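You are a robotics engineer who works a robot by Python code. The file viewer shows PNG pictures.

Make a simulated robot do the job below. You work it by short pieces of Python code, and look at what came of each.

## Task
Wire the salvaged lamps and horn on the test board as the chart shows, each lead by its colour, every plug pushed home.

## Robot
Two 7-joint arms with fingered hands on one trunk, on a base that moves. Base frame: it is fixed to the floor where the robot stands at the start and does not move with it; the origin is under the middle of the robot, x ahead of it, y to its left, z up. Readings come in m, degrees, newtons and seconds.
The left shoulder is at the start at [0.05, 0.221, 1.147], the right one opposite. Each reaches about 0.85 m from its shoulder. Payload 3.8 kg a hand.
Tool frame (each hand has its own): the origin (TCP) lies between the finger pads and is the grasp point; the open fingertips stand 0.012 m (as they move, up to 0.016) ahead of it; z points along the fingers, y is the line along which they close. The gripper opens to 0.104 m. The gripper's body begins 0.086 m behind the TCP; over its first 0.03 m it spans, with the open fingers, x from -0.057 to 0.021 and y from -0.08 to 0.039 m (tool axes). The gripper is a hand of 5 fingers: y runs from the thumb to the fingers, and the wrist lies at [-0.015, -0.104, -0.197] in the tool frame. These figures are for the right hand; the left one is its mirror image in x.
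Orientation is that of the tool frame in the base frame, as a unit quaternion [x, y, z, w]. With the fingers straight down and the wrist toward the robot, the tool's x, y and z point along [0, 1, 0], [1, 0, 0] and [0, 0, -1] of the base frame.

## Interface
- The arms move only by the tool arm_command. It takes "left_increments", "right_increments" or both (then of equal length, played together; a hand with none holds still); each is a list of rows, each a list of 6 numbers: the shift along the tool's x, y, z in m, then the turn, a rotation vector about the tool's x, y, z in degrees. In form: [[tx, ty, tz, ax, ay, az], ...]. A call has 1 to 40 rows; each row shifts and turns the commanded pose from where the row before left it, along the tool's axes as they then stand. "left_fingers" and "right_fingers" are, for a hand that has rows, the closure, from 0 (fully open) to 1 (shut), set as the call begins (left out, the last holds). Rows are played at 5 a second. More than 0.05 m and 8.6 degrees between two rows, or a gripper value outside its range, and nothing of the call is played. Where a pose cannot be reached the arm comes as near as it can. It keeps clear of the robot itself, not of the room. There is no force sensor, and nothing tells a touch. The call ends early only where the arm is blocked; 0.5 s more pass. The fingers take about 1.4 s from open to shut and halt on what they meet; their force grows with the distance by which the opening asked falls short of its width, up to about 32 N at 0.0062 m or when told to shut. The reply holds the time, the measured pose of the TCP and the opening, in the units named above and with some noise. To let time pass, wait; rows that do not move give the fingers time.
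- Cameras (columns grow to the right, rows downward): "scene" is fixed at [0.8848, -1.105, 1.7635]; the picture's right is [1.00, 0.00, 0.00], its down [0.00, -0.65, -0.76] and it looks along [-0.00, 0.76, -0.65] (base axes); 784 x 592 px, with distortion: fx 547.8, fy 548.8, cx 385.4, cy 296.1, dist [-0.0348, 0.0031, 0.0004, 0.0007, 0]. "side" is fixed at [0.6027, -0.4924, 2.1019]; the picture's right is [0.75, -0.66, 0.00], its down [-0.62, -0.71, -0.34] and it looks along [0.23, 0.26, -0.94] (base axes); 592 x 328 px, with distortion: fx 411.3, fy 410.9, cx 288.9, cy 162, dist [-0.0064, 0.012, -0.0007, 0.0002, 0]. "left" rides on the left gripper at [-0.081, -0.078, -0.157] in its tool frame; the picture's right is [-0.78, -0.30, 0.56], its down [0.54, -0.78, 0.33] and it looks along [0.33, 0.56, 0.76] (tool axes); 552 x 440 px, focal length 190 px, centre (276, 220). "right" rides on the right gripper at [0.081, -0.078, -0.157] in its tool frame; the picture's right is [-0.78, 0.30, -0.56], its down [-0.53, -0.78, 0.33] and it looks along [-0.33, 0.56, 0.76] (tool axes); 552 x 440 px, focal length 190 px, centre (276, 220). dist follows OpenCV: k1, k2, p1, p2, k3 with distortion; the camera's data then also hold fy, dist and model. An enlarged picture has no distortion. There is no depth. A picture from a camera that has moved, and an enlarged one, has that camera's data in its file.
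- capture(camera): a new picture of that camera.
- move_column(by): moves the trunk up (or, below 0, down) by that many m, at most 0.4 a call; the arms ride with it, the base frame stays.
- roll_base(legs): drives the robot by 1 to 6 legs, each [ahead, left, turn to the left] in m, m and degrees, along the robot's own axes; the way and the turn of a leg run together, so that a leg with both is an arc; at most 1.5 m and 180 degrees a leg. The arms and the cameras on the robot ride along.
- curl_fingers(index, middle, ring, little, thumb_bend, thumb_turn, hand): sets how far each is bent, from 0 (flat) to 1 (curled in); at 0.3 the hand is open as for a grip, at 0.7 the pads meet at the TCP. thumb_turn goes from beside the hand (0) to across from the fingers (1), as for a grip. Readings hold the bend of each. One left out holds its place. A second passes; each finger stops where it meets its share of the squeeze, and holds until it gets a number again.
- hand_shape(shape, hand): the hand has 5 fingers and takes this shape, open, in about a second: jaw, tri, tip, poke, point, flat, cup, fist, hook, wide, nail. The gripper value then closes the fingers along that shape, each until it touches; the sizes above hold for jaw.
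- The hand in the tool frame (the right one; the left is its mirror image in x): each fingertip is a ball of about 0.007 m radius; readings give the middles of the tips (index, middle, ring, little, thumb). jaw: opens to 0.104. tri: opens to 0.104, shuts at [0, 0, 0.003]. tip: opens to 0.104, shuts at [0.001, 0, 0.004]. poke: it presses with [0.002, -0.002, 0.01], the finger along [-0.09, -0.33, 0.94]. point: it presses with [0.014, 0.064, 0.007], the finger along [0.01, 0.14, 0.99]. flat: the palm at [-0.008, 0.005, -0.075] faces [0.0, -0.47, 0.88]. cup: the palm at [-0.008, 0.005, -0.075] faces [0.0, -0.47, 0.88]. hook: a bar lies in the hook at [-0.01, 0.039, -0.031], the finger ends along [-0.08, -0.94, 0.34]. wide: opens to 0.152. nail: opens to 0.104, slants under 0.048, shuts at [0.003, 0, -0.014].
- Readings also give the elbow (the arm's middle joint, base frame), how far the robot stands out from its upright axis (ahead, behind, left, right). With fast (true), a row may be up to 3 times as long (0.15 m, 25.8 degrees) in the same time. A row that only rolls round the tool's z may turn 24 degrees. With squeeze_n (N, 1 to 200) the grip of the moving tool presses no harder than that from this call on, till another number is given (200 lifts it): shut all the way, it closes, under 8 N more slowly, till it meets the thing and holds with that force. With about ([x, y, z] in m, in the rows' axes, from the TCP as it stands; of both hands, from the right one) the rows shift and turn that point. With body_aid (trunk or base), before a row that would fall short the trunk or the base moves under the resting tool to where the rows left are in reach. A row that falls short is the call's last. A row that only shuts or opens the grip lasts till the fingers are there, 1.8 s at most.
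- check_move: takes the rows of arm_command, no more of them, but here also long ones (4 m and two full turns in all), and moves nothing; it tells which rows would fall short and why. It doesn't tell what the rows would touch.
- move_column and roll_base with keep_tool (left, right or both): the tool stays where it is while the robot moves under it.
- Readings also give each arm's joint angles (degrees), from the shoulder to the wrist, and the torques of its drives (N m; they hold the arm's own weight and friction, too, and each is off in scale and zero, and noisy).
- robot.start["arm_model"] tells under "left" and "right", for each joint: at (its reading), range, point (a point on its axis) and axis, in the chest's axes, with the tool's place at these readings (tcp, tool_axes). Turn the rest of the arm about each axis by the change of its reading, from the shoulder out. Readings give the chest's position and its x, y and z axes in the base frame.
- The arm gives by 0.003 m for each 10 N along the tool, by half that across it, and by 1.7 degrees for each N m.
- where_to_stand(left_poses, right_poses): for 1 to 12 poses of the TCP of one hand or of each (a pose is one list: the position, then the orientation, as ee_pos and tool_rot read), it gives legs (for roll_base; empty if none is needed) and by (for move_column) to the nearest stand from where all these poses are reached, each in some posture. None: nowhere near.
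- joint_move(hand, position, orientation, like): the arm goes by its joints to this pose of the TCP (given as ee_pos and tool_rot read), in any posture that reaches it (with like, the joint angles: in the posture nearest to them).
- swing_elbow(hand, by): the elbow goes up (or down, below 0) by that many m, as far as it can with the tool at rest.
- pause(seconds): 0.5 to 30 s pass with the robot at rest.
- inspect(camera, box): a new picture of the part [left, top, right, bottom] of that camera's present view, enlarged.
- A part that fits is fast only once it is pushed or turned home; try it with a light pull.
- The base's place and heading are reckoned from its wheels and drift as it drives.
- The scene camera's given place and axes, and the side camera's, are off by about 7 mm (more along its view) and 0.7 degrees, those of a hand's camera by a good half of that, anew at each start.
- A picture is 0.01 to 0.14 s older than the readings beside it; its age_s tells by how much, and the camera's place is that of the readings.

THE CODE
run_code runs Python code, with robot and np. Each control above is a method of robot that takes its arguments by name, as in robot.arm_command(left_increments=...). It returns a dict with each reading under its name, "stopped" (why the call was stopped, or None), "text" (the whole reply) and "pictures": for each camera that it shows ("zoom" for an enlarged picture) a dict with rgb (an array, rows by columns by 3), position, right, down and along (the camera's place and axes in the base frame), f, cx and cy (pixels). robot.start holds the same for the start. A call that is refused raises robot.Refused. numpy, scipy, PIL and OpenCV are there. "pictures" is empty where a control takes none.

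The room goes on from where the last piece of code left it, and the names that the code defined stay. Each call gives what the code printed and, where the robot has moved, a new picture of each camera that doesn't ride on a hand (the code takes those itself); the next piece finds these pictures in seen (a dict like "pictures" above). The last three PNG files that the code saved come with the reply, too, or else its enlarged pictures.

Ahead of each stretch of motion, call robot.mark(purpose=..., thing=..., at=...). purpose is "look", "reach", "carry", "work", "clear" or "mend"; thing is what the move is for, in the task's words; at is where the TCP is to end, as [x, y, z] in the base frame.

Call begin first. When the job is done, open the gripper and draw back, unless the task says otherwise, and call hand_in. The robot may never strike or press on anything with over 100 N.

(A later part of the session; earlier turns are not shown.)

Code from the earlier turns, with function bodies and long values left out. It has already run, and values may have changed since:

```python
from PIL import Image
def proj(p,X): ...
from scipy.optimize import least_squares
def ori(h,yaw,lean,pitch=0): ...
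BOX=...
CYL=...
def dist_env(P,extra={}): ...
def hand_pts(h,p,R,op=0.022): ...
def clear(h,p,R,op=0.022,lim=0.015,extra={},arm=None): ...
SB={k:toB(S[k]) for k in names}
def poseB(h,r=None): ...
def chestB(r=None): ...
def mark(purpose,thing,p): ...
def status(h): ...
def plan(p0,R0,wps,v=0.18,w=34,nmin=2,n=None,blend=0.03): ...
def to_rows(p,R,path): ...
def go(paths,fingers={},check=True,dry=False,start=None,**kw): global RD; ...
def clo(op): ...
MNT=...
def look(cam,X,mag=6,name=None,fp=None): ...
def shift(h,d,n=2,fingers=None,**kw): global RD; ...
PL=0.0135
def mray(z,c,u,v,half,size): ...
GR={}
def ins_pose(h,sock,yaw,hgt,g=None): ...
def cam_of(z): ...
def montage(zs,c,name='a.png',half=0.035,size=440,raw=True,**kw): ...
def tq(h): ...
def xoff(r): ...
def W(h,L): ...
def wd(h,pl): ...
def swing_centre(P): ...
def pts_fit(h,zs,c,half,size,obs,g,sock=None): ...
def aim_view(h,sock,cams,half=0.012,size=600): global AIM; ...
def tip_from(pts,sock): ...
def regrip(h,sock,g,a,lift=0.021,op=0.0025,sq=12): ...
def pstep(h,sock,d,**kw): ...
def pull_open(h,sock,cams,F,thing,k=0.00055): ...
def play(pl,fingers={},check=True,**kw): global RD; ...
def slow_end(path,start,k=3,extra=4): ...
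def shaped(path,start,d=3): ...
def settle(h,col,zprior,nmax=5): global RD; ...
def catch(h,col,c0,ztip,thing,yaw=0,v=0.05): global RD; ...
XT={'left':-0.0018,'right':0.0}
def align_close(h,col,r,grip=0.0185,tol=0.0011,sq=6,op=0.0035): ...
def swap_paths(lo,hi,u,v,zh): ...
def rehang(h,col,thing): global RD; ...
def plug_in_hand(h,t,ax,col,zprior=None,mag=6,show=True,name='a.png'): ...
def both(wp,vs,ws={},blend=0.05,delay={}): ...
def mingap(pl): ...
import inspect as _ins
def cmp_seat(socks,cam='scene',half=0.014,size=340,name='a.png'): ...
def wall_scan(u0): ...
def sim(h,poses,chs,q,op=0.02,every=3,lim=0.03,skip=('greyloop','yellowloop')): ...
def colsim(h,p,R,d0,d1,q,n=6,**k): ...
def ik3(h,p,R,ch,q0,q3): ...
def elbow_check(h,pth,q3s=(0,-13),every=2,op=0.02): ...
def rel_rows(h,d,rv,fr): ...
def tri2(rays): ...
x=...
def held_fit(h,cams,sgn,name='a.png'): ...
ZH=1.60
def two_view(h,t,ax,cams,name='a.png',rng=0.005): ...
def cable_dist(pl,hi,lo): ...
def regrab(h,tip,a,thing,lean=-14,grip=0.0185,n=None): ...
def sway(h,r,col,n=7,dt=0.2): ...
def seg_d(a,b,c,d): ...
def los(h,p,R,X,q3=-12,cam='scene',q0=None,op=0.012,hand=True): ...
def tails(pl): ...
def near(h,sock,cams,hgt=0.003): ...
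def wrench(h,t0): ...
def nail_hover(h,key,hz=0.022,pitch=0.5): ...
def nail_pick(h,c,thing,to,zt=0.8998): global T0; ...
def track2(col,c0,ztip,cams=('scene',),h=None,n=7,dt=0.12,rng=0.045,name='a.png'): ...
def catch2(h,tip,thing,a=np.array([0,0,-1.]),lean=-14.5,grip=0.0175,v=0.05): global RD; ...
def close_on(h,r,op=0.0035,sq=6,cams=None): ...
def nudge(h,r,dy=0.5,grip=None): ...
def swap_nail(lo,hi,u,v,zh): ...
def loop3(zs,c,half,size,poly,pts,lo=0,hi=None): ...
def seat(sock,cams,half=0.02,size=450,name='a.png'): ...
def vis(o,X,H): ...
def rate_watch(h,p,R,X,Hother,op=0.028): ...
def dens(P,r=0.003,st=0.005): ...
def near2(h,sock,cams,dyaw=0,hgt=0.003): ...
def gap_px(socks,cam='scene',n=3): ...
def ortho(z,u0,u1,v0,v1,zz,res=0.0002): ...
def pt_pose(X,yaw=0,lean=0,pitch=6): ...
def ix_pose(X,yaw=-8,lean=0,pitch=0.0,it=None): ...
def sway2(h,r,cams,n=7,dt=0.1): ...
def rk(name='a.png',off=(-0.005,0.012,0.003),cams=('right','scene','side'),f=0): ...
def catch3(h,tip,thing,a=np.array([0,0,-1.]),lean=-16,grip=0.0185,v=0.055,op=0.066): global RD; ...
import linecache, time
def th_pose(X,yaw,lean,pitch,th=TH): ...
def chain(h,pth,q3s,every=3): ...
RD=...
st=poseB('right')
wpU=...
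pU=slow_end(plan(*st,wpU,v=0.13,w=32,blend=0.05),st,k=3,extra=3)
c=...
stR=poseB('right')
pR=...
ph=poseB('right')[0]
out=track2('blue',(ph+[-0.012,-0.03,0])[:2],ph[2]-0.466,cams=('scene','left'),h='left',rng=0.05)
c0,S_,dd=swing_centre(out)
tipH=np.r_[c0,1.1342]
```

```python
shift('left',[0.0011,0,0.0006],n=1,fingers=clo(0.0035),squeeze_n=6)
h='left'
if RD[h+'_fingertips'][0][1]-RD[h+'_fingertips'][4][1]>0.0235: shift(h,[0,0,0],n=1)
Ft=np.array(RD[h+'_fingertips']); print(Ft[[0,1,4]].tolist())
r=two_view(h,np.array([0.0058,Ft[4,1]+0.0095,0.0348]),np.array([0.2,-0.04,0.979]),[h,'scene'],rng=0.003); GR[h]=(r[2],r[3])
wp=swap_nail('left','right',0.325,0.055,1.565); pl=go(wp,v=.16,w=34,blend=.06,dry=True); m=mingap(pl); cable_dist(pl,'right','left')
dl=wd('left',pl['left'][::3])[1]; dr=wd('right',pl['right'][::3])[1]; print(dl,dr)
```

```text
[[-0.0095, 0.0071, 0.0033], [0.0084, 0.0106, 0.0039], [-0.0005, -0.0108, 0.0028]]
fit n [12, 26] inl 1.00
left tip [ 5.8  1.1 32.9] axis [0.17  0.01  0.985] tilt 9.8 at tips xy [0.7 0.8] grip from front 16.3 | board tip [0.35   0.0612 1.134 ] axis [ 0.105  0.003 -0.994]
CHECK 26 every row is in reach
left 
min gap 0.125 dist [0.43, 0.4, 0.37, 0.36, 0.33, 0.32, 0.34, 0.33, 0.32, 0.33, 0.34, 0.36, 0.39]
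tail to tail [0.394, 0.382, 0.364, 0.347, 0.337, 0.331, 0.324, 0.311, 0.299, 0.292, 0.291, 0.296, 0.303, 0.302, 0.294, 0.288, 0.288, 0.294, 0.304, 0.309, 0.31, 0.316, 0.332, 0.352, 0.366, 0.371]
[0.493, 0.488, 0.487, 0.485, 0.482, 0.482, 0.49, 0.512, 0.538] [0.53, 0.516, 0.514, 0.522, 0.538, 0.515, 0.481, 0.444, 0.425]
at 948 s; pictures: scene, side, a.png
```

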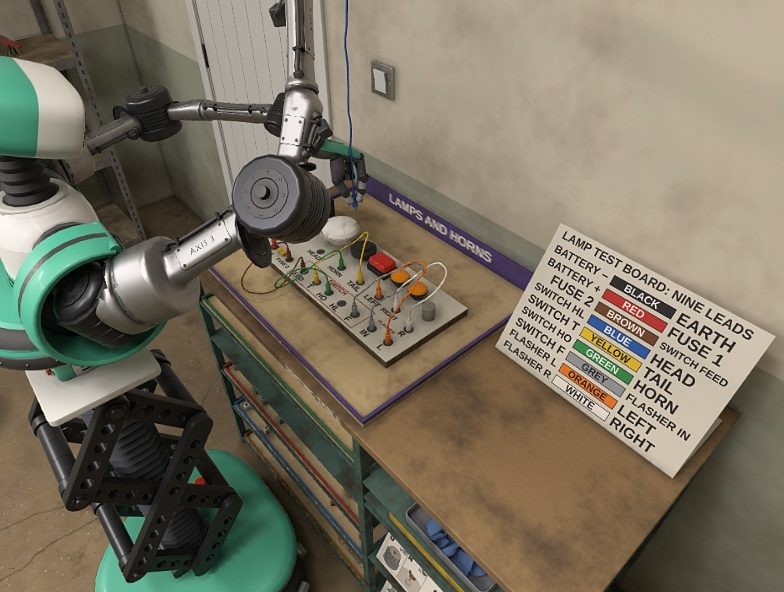

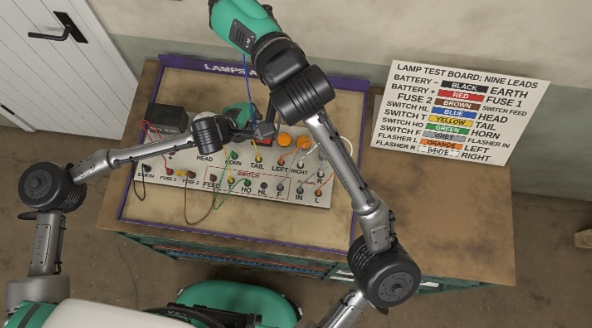

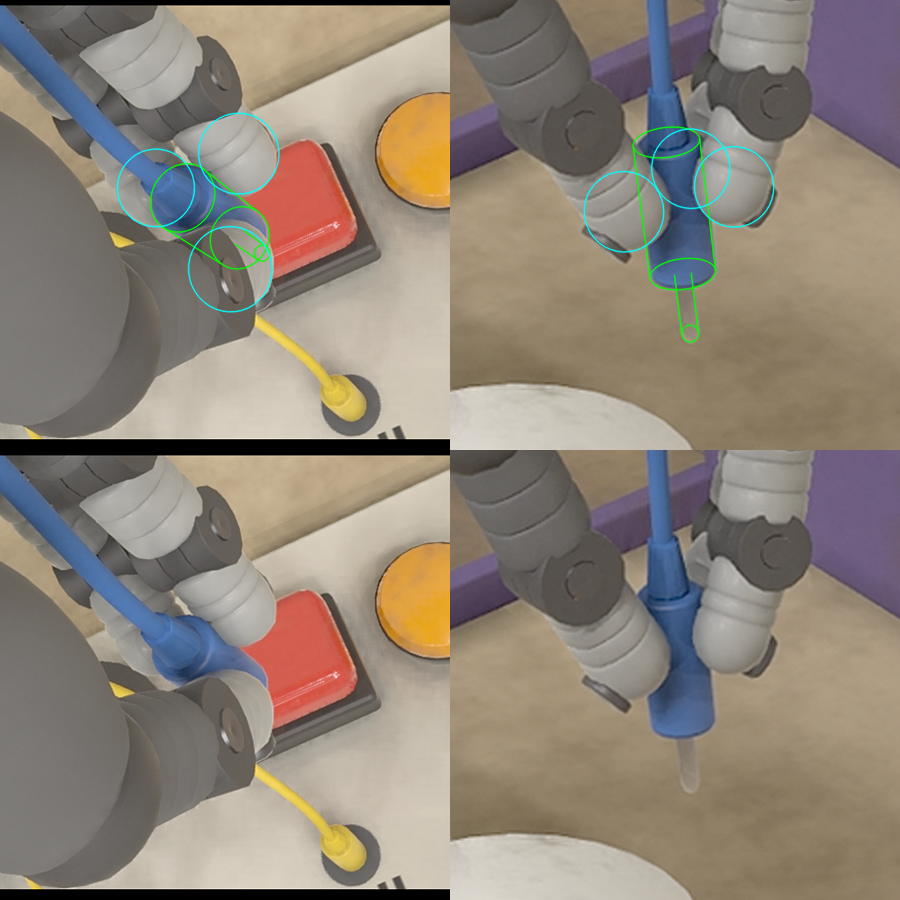

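```python
mark('carry','blue lead: turn it end for end',wp['left'][-1][0])
if go(wp,v=.16,w=34,blend=.06):
    status('left'); status('right'); print(RD['left_fingertips'])
    Ft=np.array(RD['left_fingertips'])
    pl_=poseB('left')[0]; pr_=poseB('right')[0]
    montage([look('side',pl_,3),look('left',pl_,3)],pl_,half=0.06,size=460,raw=False,name='b.png')
    montage([look('scene',pr_,6),look('right',pr_,3),look('side',pr_,6)],pr_,half=0.06,size=460,raw=False,name='a.png')
```

```text
left p [0.3348 0.1065 1.5667] q [122.8, 16.0, -74.6, 71.1, 68.0, -45.5, -29.0] elb [-0.013 -0.222  1.435] op 0.0046 tips [-0.0088, 0.0061, 0.0042] [-0.0001, -0.0102, 0.0024] stop None
right p [0.3199 0.057  1.1698] q [83.0, 57.8, -82.3, 105.5, 88.9, -26.3, 66.1] elb [ 0.714 -0.292  1.255] op 0.0064 tips [0.004, 0.0096, -0.014] [0.0023, -0.0127, -0.0148] stop None
[[-0.0088, 0.0061, 0.0042], [0.0092, 0.0104, 0.0031], [0.0252, -0.0043, -0.0646], [0.0369, -0.0065, -0.0698], [-0.0001, -0.0102, 0.0024]]
at 954 s; pictures: scene, side, b.png, a.png
```

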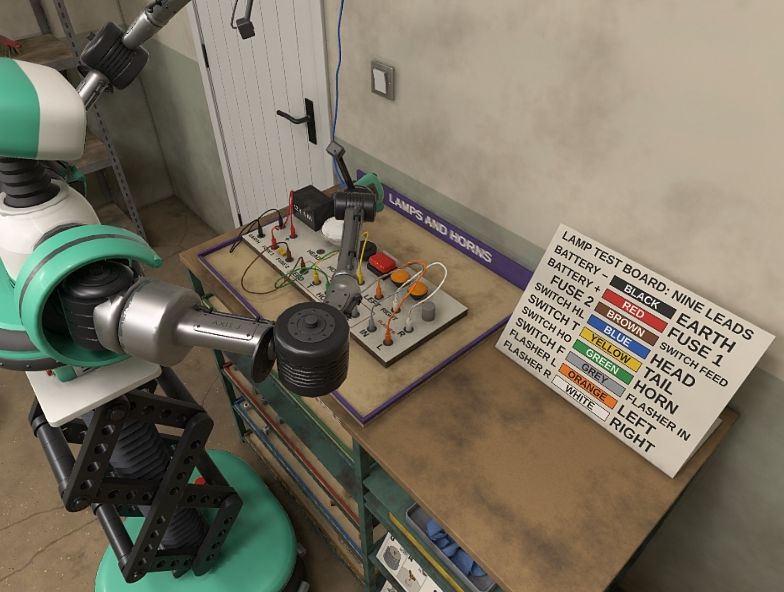

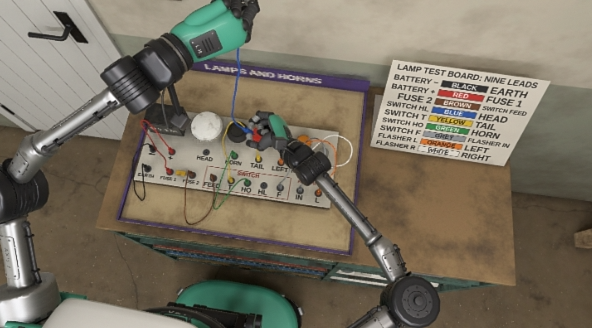

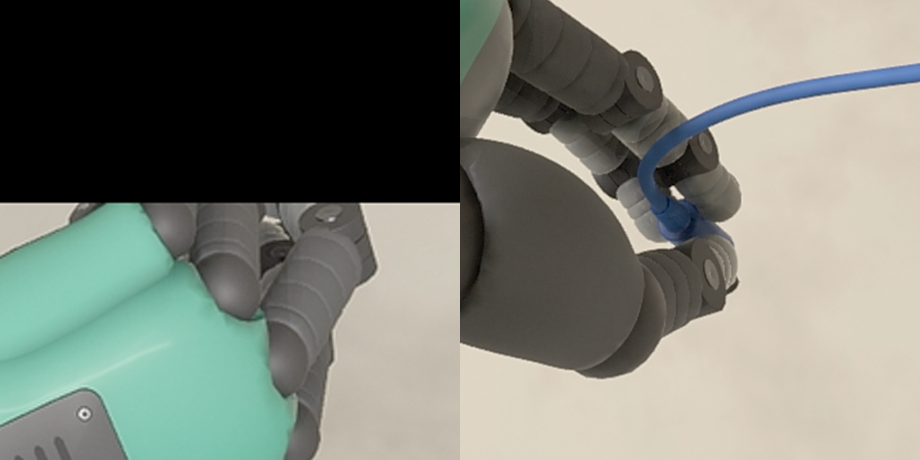

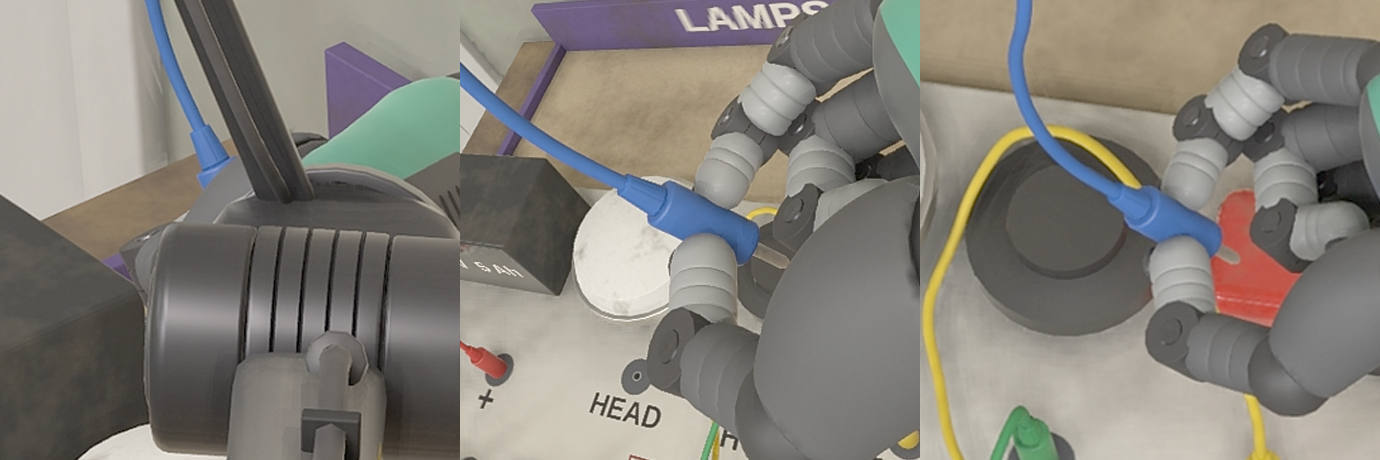

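```python
mark('clear','blue lead plug: let it hang',poseB('right')[0]); RD=robot.hand_shape(shape='tri',hand='right'); RD=robot.pause(seconds=1.0)
print(RD['left_fingertips'])
ph=poseB('left')[0]; ch=ph+[-0.003,-0.05,-0.41]; Z_=[]
for i in range(6): Z_.append([look(k,ch,6 if k!='right' else 3) for k in('scene','side','right')]); time.sleep(0.05)
zB=Z_[0]; montage(zB,ch,half=0.07,size=460,raw=False); montage([z[1] for z in Z_],ch,half=0.04,size=240,raw=False,name='b.png')
```

```text
[[-0.0081, 0.0066, 0.0041], [0.0092, 0.0104, 0.0031], [0.0252, -0.0043, -0.0646], [0.0369, -0.0065, -0.0698], [-0.0001, -0.0102, 0.0024]]
at 957 s; pictures: scene, side, a.png, b.png
```

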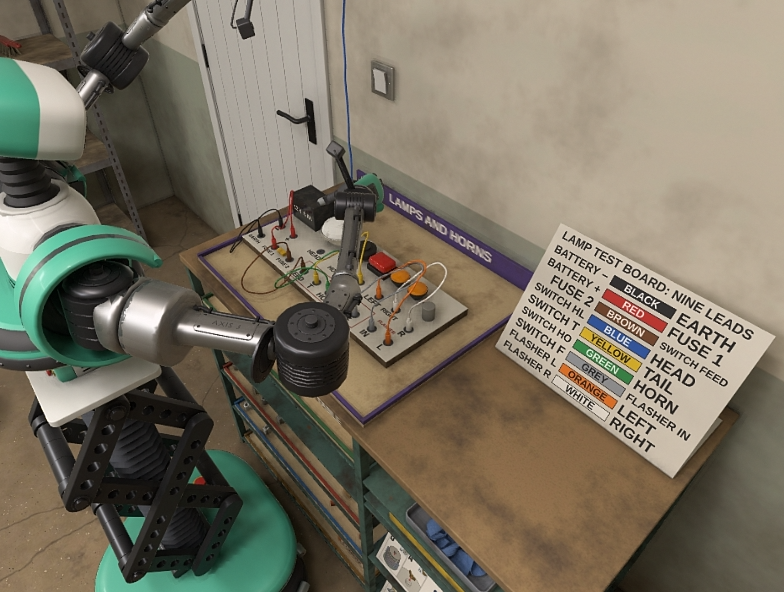

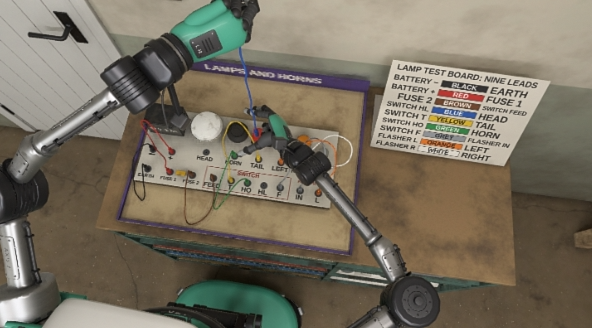

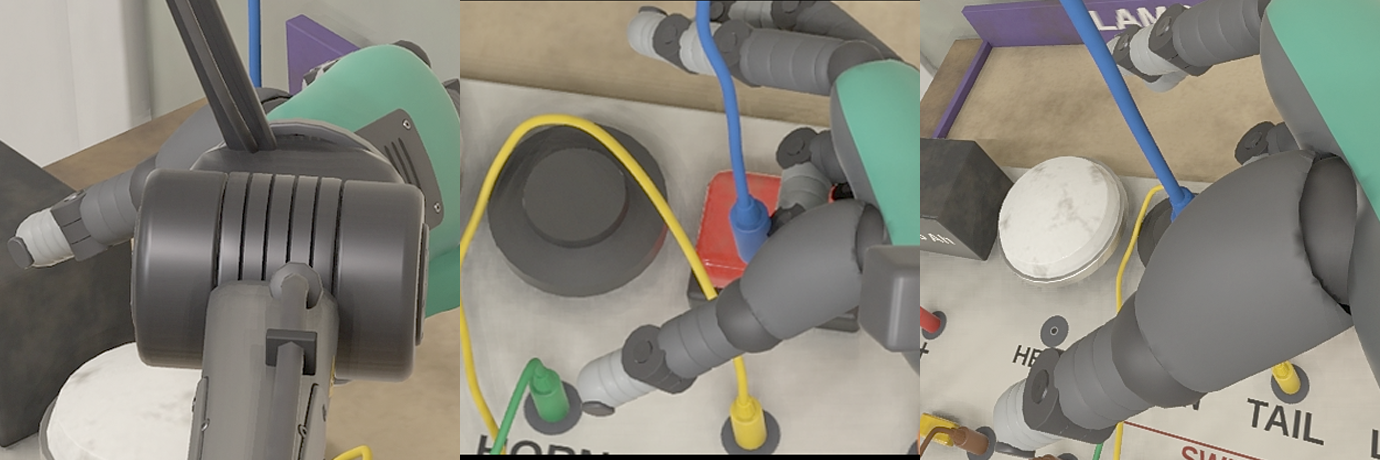

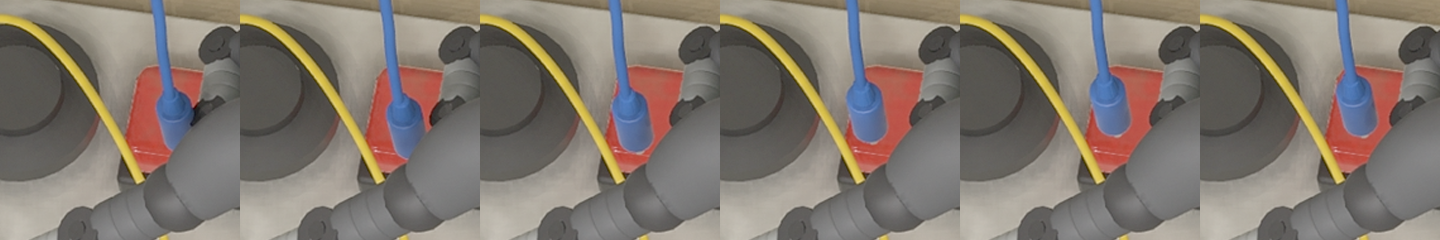

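```python
print(tri2([mray(zB[1],ch,283,198,0.07,460),mray(zB[2],ch,258,190,0.07,460)]))
o,d=mray(Z_[0][1],ch,156,87,0.04,240); zt=ph[2]-0.4395; Xc=o+d*((zt+0.0495-o[2])/d[2]); print(Xc,ph)
t1=np.r_[Xc[:2],zt]; a1=np.array([0,0,-1.])
wpg=regrab('right',t1,a1,'blue lead hanging plug',lean=-16.5,grip=0.0183); print(wpg[-1][0].round(4))
print(go({'right':wpg},fingers={'right':clo(0.024)},v=0.03,w=25,squeeze_n=6)); status('right'); RD=robot.pause(seconds=3.0)
r=sway2('right',(t1,a1),['right','scene'],n=6,dt=0.1)
r2=two_view('right',r[2],r[3],['right','scene'],rng=0.005)
```

```text
(array([0.3501, 0.0563, 1.1852]), [np.float64(0.5), np.float64(0.5)])
[0.3446 0.0614 1.1765] [0.3348 0.1066 1.5665]
[0.3461 0.0609 1.162 ]
True
right p [0.346  0.061  1.1624] q [100.7, 45.7, -89.4, 102.2, 72.1, -63.6, 67.4] elb [ 0.67  -0.251  1.314] op 0.0254 tips [0.0091, 0.0194, 0.0043] [-0.0003, -0.0194, 0.0031] stop None
[[ 1.5 -5.3 -1.5]
 [ 4.3 -5.2 -4.3]
 [ 3.9 -3.5 -3.6]
 [ 2.2 -1.7 -4.7]
 [ 0.  -1.5 -3.8]
 [-0.4 -2.7 -2.1]]
right tip [-7.4 -2.6 27.2] axis [-0.292  0.022  0.956] tilt 17.0 at tips xy [-0.2 -3.2] grip from front 11.3 | board tip [0.3453 0.0584 1.1342] axis [ 0.008  0.025 -1.   ]
fit n [29, 39] inl 0.97
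right tip [-5.6 -2.7 26.9] axis [-0.271  0.023  0.962] tilt 15.8 at tips xy [ 1.  -3.3] grip from front 10.8 | board tip [0.3436 0.0583 1.1351] axis [-0.013  0.026 -1.   ]
at 966 s; pictures: scene, side, a.png
```

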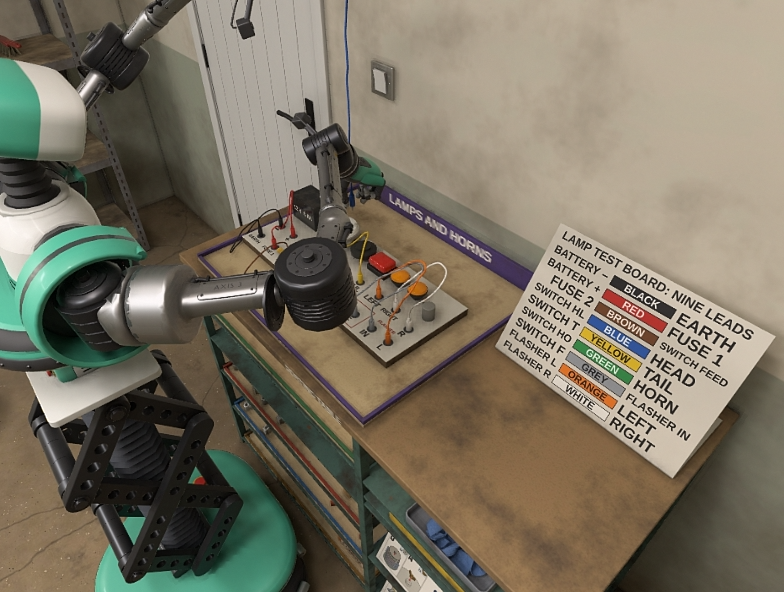

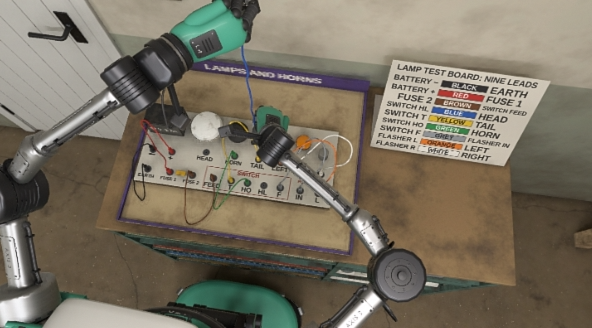

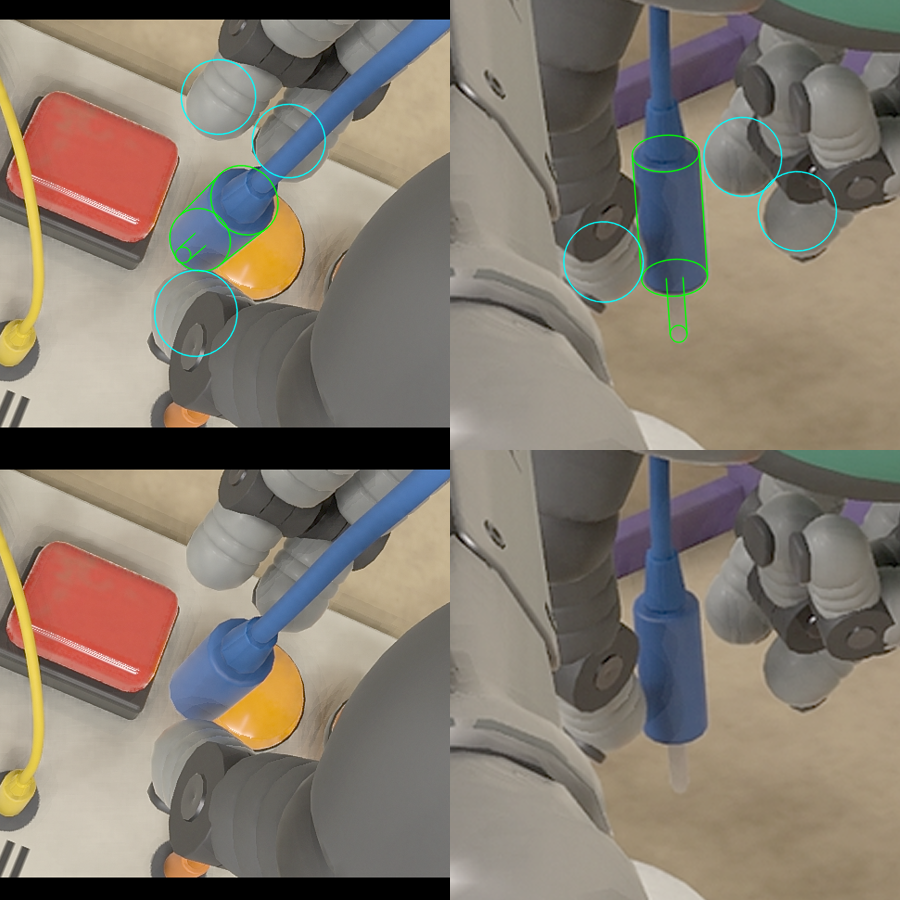

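```python
p,R=poseB('right'); tipm=np.array([0.3449,0.0582,1.1348]); am=np.array([0.004,0.02,-1.]); am/=np.linalg.norm(am)
pg=tipm-am*(PL+0.0183)-R@np.array([XT['right'],0.0005,0.0035]); print(((pg-p)*1e3).round(1))
shift('right',pg-p,n=3,fingers=clo(0.016),squeeze_n=6); RD=robot.pause(seconds=2.5)
r=sway2('right',(tipm,am),['right','scene'],n=6,dt=0.1)
r2=two_view('right',r[2],r[3],['right','scene'],rng=0.003)
```

```text
[ 0.3 -3.8  7.3]
[[-2.9  2.6  4.3]
 [-2.9  2.6  4.3]
 [-2.9  2.6  4.3]
 [-2.9  2.6  4.3]
 [-2.9  2.6  4.3]
 [-2.9  2.6  4.3]]
right tip [-12.1   3.3  34.9] axis [-0.286  0.021  0.958] tilt 16.7 at tips xy [-2.7  2.6] grip from front 19.3 | board tip [0.3486 0.0609 1.1351] axis [ 0.002  0.025 -1.   ]
fit n [35, 46] inl 0.97
right tip [-12.1   3.3  35. ] axis [-0.287  0.025  0.957] tilt 16.8 at tips xy [-2.6  2.5] grip from front 19.3 | board tip [0.3486 0.0609 1.1351] axis [ 0.004  0.028 -1.   ]
at 970 s; pictures: scene, side, a.png
```

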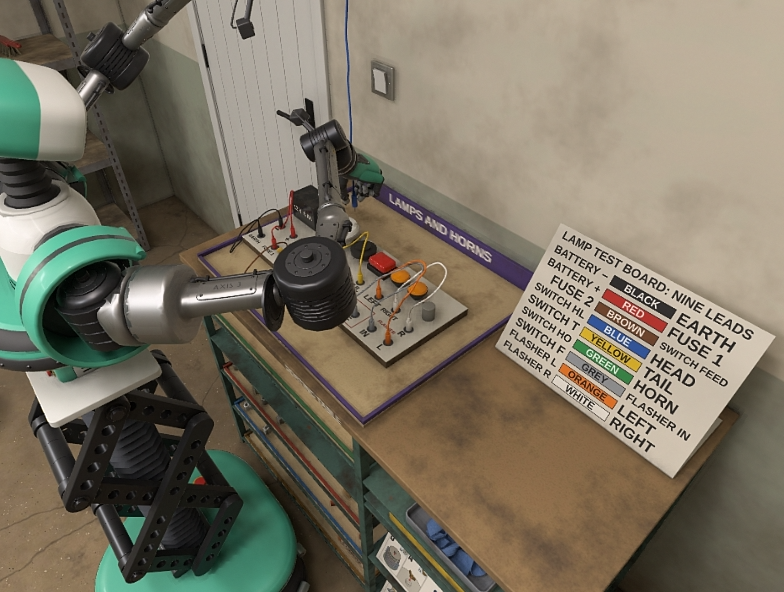

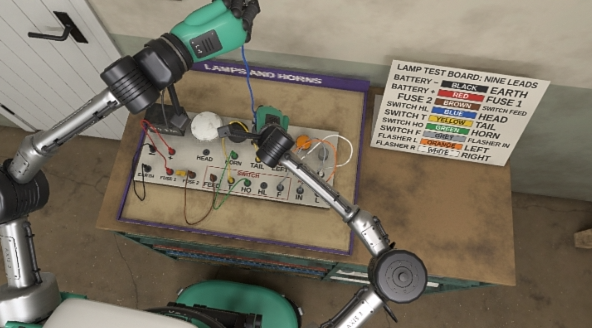

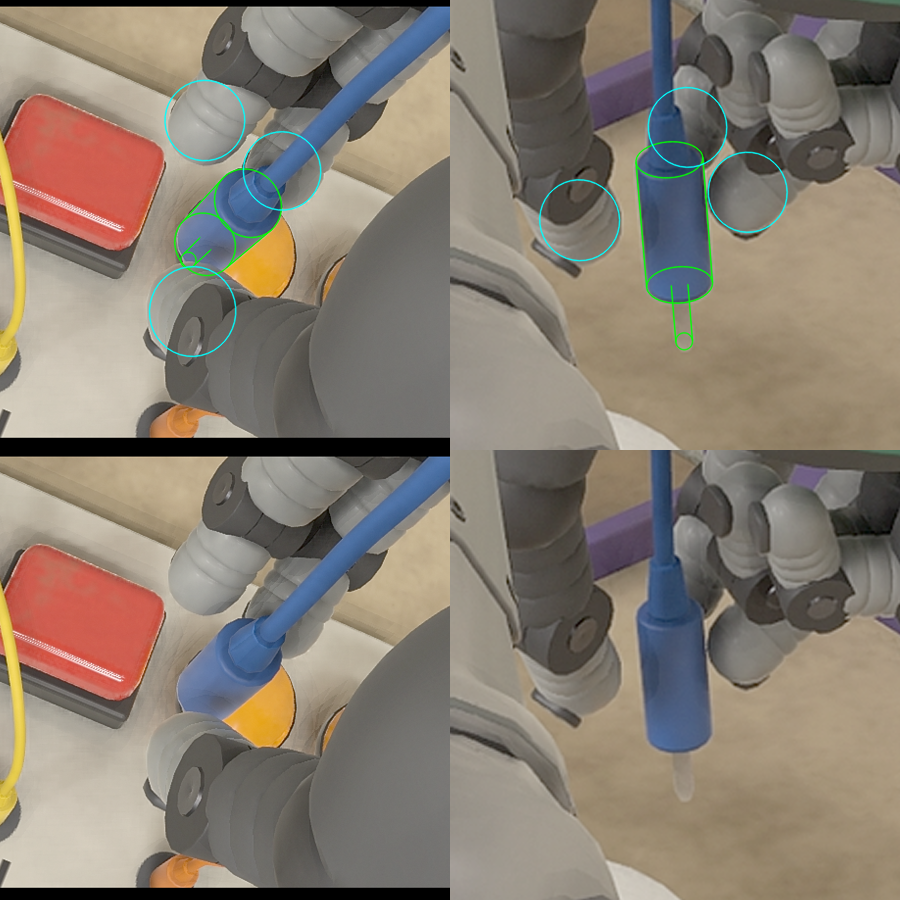

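```python
t_,ax_=nudge2('right',r2,grip=0.0183); r=two_view('right',t_,ax_,['right','scene'],rng=0.004,name='a.png')
xt=r[2][0]-r[3][0]*(r[2][2]-0.0035)/r[3][2]; print(xt)
if abs(xt-XT['right'])<0.0013:
    r=close_on('right',r)
```

```text
nudge [ 3.  1. -1.] lean now -16.6
fit n [35, 40] inl 0.96
right tip [-8.6  2.  34.6] axis [-0.29   0.024  0.957] tilt 16.9 at tips xy [0.9 1.2] grip from front 19.1 | board tip [0.3482 0.0613 1.1347] axis [ 0.005  0.027 -1.   ]
0.0008640643377231787
tips [[0.0077, 0.0096, 0.0037], [-0.0087, 0.009, 0.0033], [0.0004, -0.0114, 0.002]]
fit n [19, 29] inl 0.96
right tip [-8.  -1.5 34.8] axis [-0.249 -0.067  0.966] tilt 14.9 at tips xy [0.1 0.6] grip from front 18.9 | board tip [0.3474 0.0577 1.1346] axis [-0.035 -0.061 -0.998]
at 972 s; pictures: scene, side, a.png
```

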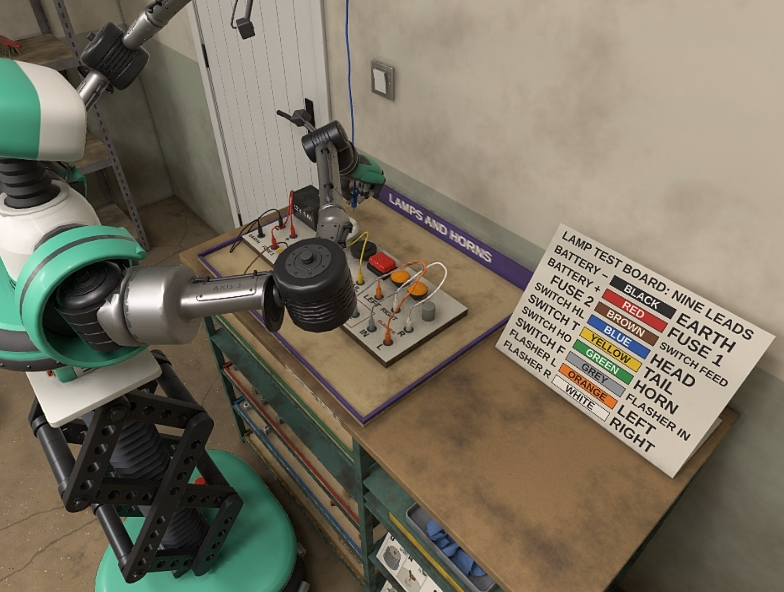

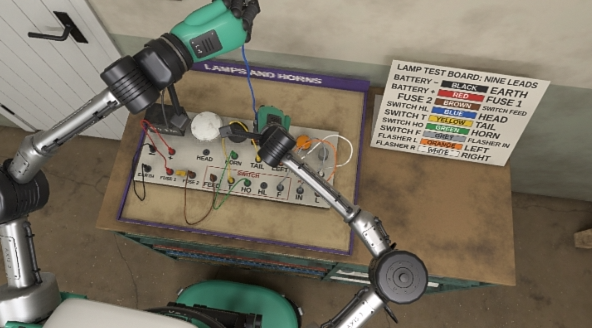

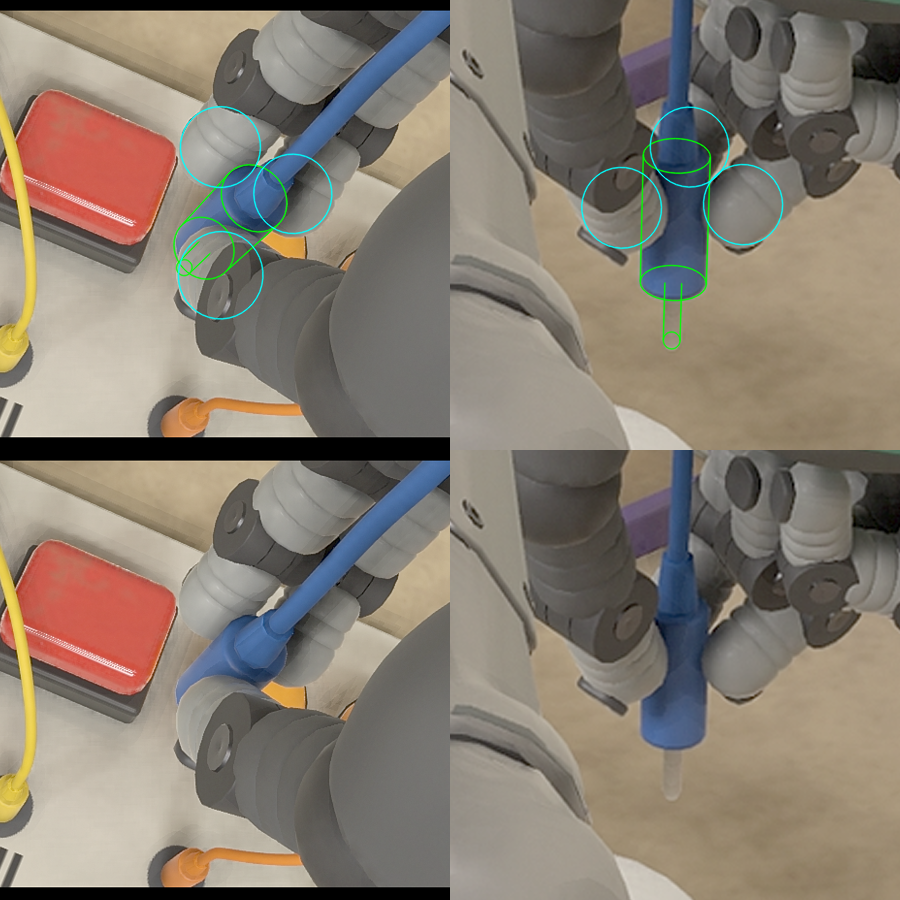

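```python
X=SB['HL']
for yaw in(-30,-20,-10,0,10,20,30,40,50):
    p,R=ins_pose('right','HL',yaw,-PL); o=[]
    for q3 in(-60,-95):
        q,e,P=ik3('right',p,R,chestB(),RD['right_joint angles'],q3); o.append((q.round(0).tolist(),los('right',*ins_pose('right','HL',yaw,0.003),X+[0,0,0.008],q3,q0=q)))
    print(yaw,[c for c in clear('right',p,R,0.012,lim=0.025) if c[2]!='board'][:6],o)
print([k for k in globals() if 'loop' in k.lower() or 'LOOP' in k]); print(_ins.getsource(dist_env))
```

```text
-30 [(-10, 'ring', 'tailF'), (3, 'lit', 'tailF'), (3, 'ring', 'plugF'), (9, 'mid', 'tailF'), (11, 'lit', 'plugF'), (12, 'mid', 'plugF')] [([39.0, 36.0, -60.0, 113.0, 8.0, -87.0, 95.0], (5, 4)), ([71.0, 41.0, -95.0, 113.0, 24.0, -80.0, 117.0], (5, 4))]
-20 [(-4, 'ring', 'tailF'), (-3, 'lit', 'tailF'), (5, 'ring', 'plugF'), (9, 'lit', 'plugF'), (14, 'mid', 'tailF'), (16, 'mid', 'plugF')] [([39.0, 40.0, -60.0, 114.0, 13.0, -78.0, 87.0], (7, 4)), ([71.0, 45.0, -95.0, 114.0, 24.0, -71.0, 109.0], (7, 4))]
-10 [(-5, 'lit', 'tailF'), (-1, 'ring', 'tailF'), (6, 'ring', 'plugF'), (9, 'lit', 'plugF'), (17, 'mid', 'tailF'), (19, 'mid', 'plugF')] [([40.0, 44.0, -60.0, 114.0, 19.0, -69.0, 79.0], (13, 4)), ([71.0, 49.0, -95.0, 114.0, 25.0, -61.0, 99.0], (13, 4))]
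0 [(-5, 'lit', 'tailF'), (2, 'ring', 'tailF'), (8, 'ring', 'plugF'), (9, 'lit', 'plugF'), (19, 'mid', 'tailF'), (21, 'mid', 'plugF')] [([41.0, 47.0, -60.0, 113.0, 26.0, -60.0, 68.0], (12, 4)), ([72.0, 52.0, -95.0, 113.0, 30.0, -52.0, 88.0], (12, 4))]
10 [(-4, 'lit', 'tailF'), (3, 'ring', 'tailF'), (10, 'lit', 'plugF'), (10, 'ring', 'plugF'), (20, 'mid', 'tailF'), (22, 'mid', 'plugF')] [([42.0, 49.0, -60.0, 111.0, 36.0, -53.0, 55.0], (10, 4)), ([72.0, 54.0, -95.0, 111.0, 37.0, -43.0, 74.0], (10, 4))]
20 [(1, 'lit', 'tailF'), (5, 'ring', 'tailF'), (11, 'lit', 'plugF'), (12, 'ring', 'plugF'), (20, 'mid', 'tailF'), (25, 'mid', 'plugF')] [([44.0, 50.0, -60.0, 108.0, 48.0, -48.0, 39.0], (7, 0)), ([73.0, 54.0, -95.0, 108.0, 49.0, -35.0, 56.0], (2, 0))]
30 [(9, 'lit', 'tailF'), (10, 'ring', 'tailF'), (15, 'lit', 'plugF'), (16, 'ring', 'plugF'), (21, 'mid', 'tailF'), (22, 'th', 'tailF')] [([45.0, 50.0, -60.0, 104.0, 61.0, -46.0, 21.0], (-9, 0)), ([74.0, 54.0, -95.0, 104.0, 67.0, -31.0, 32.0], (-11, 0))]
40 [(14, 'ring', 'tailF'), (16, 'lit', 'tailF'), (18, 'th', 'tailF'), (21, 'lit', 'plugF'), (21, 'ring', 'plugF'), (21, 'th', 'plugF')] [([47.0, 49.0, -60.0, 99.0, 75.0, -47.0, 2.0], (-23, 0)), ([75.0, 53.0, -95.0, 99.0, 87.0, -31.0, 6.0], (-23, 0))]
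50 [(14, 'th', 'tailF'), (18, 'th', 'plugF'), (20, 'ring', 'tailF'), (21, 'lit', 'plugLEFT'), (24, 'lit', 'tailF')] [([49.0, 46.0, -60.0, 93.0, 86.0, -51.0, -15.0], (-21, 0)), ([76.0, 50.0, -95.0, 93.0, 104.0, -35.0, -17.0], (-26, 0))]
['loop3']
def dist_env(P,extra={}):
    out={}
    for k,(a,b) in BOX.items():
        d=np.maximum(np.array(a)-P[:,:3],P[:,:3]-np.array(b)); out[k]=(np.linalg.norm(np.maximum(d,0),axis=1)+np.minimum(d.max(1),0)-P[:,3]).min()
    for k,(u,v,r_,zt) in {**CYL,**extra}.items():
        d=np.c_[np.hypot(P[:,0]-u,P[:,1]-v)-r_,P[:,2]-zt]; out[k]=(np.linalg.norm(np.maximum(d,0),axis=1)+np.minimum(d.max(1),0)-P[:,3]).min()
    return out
at 972 s; pictures: none, as the robot has not moved
```

```python
YR=24; HR_=np.vstack(list(hand_pts('right',*ins_pose('right','HL',YR,0.003),0.008).values())); HR2=np.vstack(list(hand_pts('right',*ins_pose('right','HL',YR,-PL),0.008).values()))
OB=np.vstack([HR_,HR2]+[dens([SB[s],SB[s]+[0,0,0.05]],0.0058) for s in('HO','T','F','HORN')]); res=[]
for u in (0.12,0.15,0.18,0.21):
  for v in (-0.06,-0.03,0.0,0.03,0.06):
    for z in (1.10,1.14):
      for yaw in (-40,-25,-10,5):
        for lean in (-35,-25,-15):
          for pitch in(0,10):
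            p=np.array([u,v,z]); R=ori('left',yaw,lean,pitch)
            o=p+R@MNT['left'][0]; d=(R@MNT['left'][1]).T@(X-o)
            if d[2]<=0 or abs(d[0]/d[2])>1.2 or abs(d[1]/d[2])>0.95 or np.linalg.norm(d)>0.45: continue
            vv=min(vis(o,X+[0,0,dz],OB) for dz in(0,0.008))
            if vv<0.005: continue
            r_=rate_watch('left',p,R,X,HR_,op=0.008)
            if r_['gap']<50 or r_['vs']<8: continue
            res.append((u,v,z,yaw,lean,pitch,round(vv*1e3),r_))
print(len(res))
for r_ in sorted(res,key=lambda r:r[7]['el'])[:10]: print(r_)
print()
for r_ in sorted(res,key=lambda r:r[7]['dist'])[:10]: print(r_)
print(rate_watch('left',np.array([0.17,0.02,1.14]),ori('left',-10,-24),X,HR_,op=0.008))
print(MNT['left'][0],MNT['right'][0]); p,R=ins_pose('right','HL',YR,0.003); v=p+R@MNT['right'][0]-X; print('right cam az',np.degrees(np.arctan2(v[1],v[0])),'el',np.degrees(np.arcsin(v[2]/np.linalg.norm(v))))
for yaw in(-30,-15,0,15,30):
    p,R=ins_pose('left','HEAD',yaw,-PL); print(yaw,wd('left',[(p,R)])[1],[c for c in clear('left',p,R,0.008,lim=0.025) if c[2]!='board'])
```

```text
94
(0.12, -0.03, 1.1, -25, -15, 10, 6, {'px': array([111., -16.]), 'dist': np.float64(0.447), 'az': -150, 'el': 50, 'vo': 18, 'vs': 53, 'gap': 221})
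(0.12, -0.03, 1.1, -10, -25, 10, 6, {'px': array([121.,  15.]), 'dist': np.float64(0.448), 'az': -151, 'el': 50, 'vo': 18, 'vs': 53, 'gap': 222})
(0.12, -0.03, 1.1, 5, -35, 10, 6, {'px': array([125.,  52.]), 'dist': np.float64(0.449), 'az': -151, 'el': 50, 'vo': 18, 'vs': 53, 'gap': 219})
(0.15, -0.03, 1.1, -40, -15, 10, 6, {'px': array([ 74., -11.]), 'dist': np.float64(0.444), 'az': -151, 'el': 50, 'vo': 18, 'vs': 53, 'gap': 189})
(0.18, -0.06, 1.1, -25, -35, 10, 6, {'px': array([47., 20.]), 'dist': np.float64(0.448), 'az': -149, 'el': 50, 'vo': 17, 'vs': 39, 'gap': 154})
(0.12, -0.06, 1.1, -10, -15, 10, 5, {'px': array([131., -12.]), 'dist': np.float64(0.442), 'az': -142, 'el': 51, 'vo': 16, 'vs': 53, 'gap': 215})
(0.12, -0.06, 1.1, 5, -25, 10, 5, {'px': array([140.,  25.]), 'dist': np.float64(0.444), 'az': -143, 'el': 51, 'vo': 16, 'vs': 53, 'gap': 213})
(0.12, 0.0, 1.1, -25, -15, 10, 5, {'px': array([126., -10.]), 'dist': np.float64(0.438), 'az': -156, 'el': 51, 'vo': 17, 'vs': 53, 'gap': 224})
(0.12, 0.0, 1.1, 5, -35, 10, 5, {'px': array([136.,  66.]), 'dist': np.float64(0.441), 'az': -157, 'el': 51, 'vo': 17, 'vs': 53, 'gap': 228})
(0.15, -0.06, 1.1, -25, -15, 10, 5, {'px': array([ 88., -12.]), 'dist': np.float64(0.442), 'az': -142, 'el': 51, 'vo': 16, 'vs': 53, 'gap': 183})

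(0.15, 0.0, 1.1, 5, -15, 10, 5, {'px': array([176.,  45.]), 'dist': np.float64(0.392), 'az': -148, 'el': 61, 'vo': 13, 'vs': 53, 'gap': 161})
(0.21, 0.0, 1.1, -10, -25, 10, 5, {'px': array([96., 49.]), 'dist': np.float64(0.396), 'az': -146, 'el': 61, 'vo': 12, 'vs': 53, 'gap': 141})
(0.21, 0.0, 1.1, 5, -35, 10, 5, {'px': array([90., 78.]), 'dist': np.float64(0.396), 'az': -146, 'el': 60, 'vo': 13, 'vs': 53, 'gap': 143})
(0.18, 0.0, 1.1, 5, -25, 10, 5, {'px': array([129.,  63.]), 'dist': np.float64(0.397), 'az': -147, 'el': 61, 'vo': 12, 'vs': 53, 'gap': 166})
(0.21, 0.0, 1.1, -40, -15, 10, 5, {'px': array([77., 15.]), 'dist': np.float64(0.405), 'az': -151, 'el': 58, 'vo': 14, 'vs': 53, 'gap': 137})
(0.12, 0.0, 1.1, 5, -15, 10, 5, {'px': array([199.,  38.]), 'dist': np.float64(0.406), 'az': -152, 'el': 57, 'vo': 15, 'vs': 53, 'gap': 185})
(0.15, 0.0, 1.1, -10, -15, 10, 5, {'px': array([147.,  18.]), 'dist': np.float64(0.407), 'az': -150, 'el': 57, 'vo': 14, 'vs': 53, 'gap': 187})
(0.18, 0.0, 1.1, -25, -15, 10, 5, {'px': array([107.,  12.]), 'dist': np.float64(0.407), 'az': -149, 'el': 57, 'vo': 14, 'vs': 53, 'gap': 167})
(0.18, 0.0, 1.1, -10, -25, 10, 5, {'px': array([109.,  41.]), 'dist': np.float64(0.409), 'az': -151, 'el': 58, 'vo': 14, 'vs': 53, 'gap': 169})
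(0.15, 0.0, 1.1, 5, -25, 10, 5, {'px': array([147.,  58.]), 'dist': np.float64(0.41), 'az': -151, 'el': 58, 'vo': 14, 'vs': 53, 'gap': 190})
{'px': array([108.,  37.]), 'dist': np.float64(0.449), 'az': -163, 'el': 63, 'vo': 10, 'vs': 53, 'gap': 193}
[-0.081 -0.078 -0.157] [ 0.081 -0.078 -0.157]
right cam az -89.48299258313453 el 64.47268977313934
-30 [0.507] [(-14, 'mid', 'head'), (-13, 'ring', 'head'), (-9, 'idx', 'head'), (-6, 'lit', 'head'), (5, 'idxtip', 'head'), (22, 'th', 'head'), (23, 'thtip', 'head')]
-15 [0.488] [(-14, 'mid', 'head'), (-13, 'ring', 'head'), (-11, 'idx', 'head'), (-2, 'lit', 'head'), (3, 'idxtip', 'head'), (20, 'lit', 'bat'), (22, 'palm', 'bat'), (24, 'th', 'head'), (24, 'thtip', 'head')]
0 [0.476] [(-14, 'mid', 'head'), (-11, 'idx', 'head'), (-7, 'ring', 'head'), (2, 'idxtip', 'head'), (12, 'lit', 'head'), (20, 'lit', 'bat'), (24, 'thtip', 'head'), (25, 'th', 'head')]
15 [0.473] [(-14, 'mid', 'head'), (-11, 'idx', 'head'), (2, 'idxtip', 'head'), (5, 'ring', 'head'), (24, 'lit', 'head'), (24, 'thtip', 'head'), (25, 'th', 'head')]
30 [0.479] [(-9, 'idx', 'head'), (-3, 'mid', 'head'), (3, 'idxtip', 'head'), (17, 'ring', 'head'), (23, 'thtip', 'head'), (24, 'th', 'head')]
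at 972 s; pictures: none, as the robot has not moved
```

```python
print(CYL['head'],CYL['horn'],BOX['bat'])
c=np.array([0.164,0.14,0.95]); zs=[look('side',c,6),look('scene',c,6),look('right',c,3.5)]
montage(zs,c,name='a.png',half=0.075,size=520,raw=False)
```

```text
(0.162, 0.15, 0.051, 0.966) (0.253, 0.15, 0.035, 0.949) ([-0.024, 0.12, 0.8], [0.085, 0.188, 0.99])
at 972 s; pictures: a.png
```

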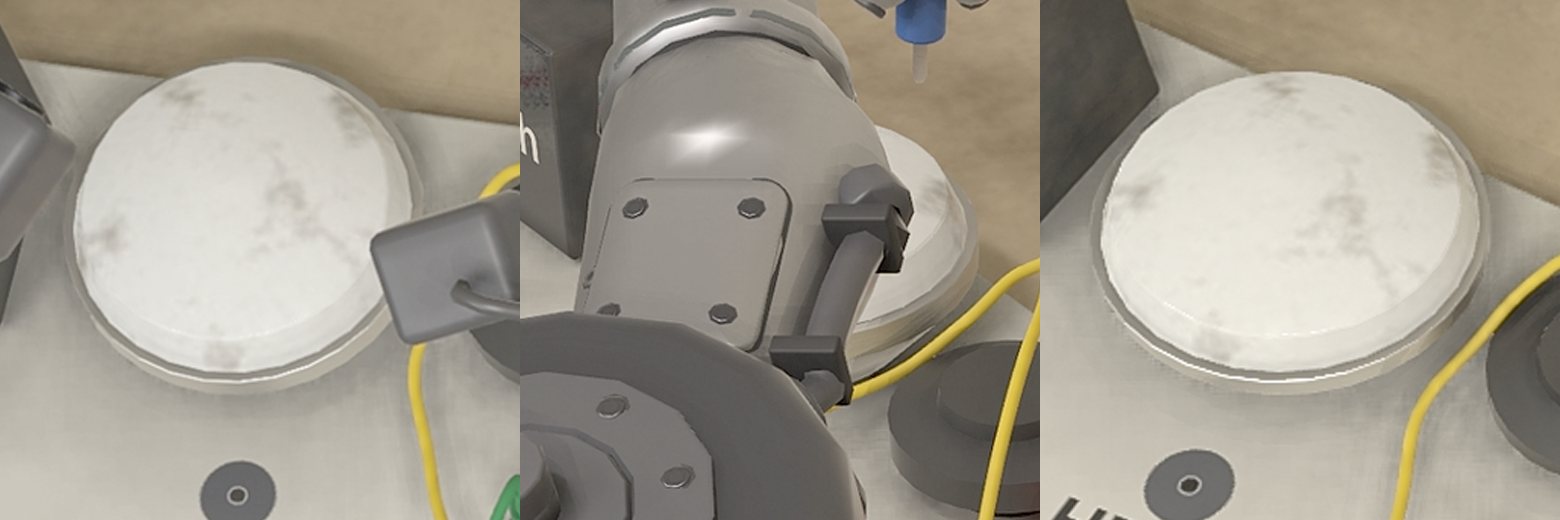

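```python
c=np.array([0.164,0.14,0.95]); zS,zR=zs[0],zs[2]
def circ_fit(obs,x0):
    def f(x):
        out=[]
        for z,pts in obs:
            for (u,v) in pts:
                o,d=mray(z,c,u,v,0.075,520); P=o+d*((x[2]-o[2])/d[2]); out.append(np.hypot(*(P[:2]-x[:2]))-x[3])
        return np.array(out)*1e3
    s=least_squares(f,x0,x_scale=0.001); return s.x.round(4),f(s.x).round(1)
print('rim top outer',circ_fit([(zS,[(65,225),(80,300),(130,352),(230,381),(330,352),(425,200),(400,125),(330,73),(250,58)]),(zR,[(52,250),(75,315),(140,362),(235,381),(330,362),(410,305),(451,225),(430,160)])],[0.164,0.15,0.95,0.049]))
print('lens top',circ_fit([(zS,[(78,215),(110,290),(160,325),(230,338),(310,318),(392,205),(370,125),(310,76),(240,63),(160,82),(105,135)]),(zR,[(62,230),(100,295),(160,325),(230,334),(320,312),(390,262),(421,205),(390,135),(320,88),(245,72),(160,90),(90,150)])],[0.164,0.15,0.96,0.042]))
for z,uv in((zS,(237,495)),(zR,(150,485))):
    o,d=mray(z,c,*uv,0.075,520); print((o+d*((0.9146-o[2])/d[2])).round(4))
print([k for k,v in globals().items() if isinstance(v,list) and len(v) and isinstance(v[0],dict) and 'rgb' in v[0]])
zl=look('left',np.array([0.164,0.15,0.95]),6); print(zl['position'])
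z0=robot.start['pictures']['scene']; uv=proj(cam_of(z0),c); print(uv)
x,y=int(uv[0]),int(uv[1]); Image.fromarray(z0['rgb'][y-35:y+35,x-35:x+35]).resize((700,700),Image.BICUBIC).save('b.png')
```

```text
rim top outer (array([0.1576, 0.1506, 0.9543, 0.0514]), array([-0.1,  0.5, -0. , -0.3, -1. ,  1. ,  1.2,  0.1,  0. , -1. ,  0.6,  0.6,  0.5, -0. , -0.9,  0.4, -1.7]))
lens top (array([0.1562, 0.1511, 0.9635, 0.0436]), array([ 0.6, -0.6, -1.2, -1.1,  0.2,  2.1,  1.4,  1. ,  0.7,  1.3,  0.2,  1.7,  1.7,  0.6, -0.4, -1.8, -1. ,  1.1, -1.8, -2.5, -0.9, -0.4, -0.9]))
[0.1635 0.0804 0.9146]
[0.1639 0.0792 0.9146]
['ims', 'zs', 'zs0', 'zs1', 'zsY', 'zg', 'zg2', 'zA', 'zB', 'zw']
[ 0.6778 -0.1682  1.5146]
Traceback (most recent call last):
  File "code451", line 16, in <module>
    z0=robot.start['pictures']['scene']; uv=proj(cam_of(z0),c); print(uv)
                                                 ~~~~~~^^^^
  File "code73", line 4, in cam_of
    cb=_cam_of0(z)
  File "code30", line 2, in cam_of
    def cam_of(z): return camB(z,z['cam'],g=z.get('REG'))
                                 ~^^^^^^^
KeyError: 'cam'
at 972 s; pictures: 3319_zoom.png
```

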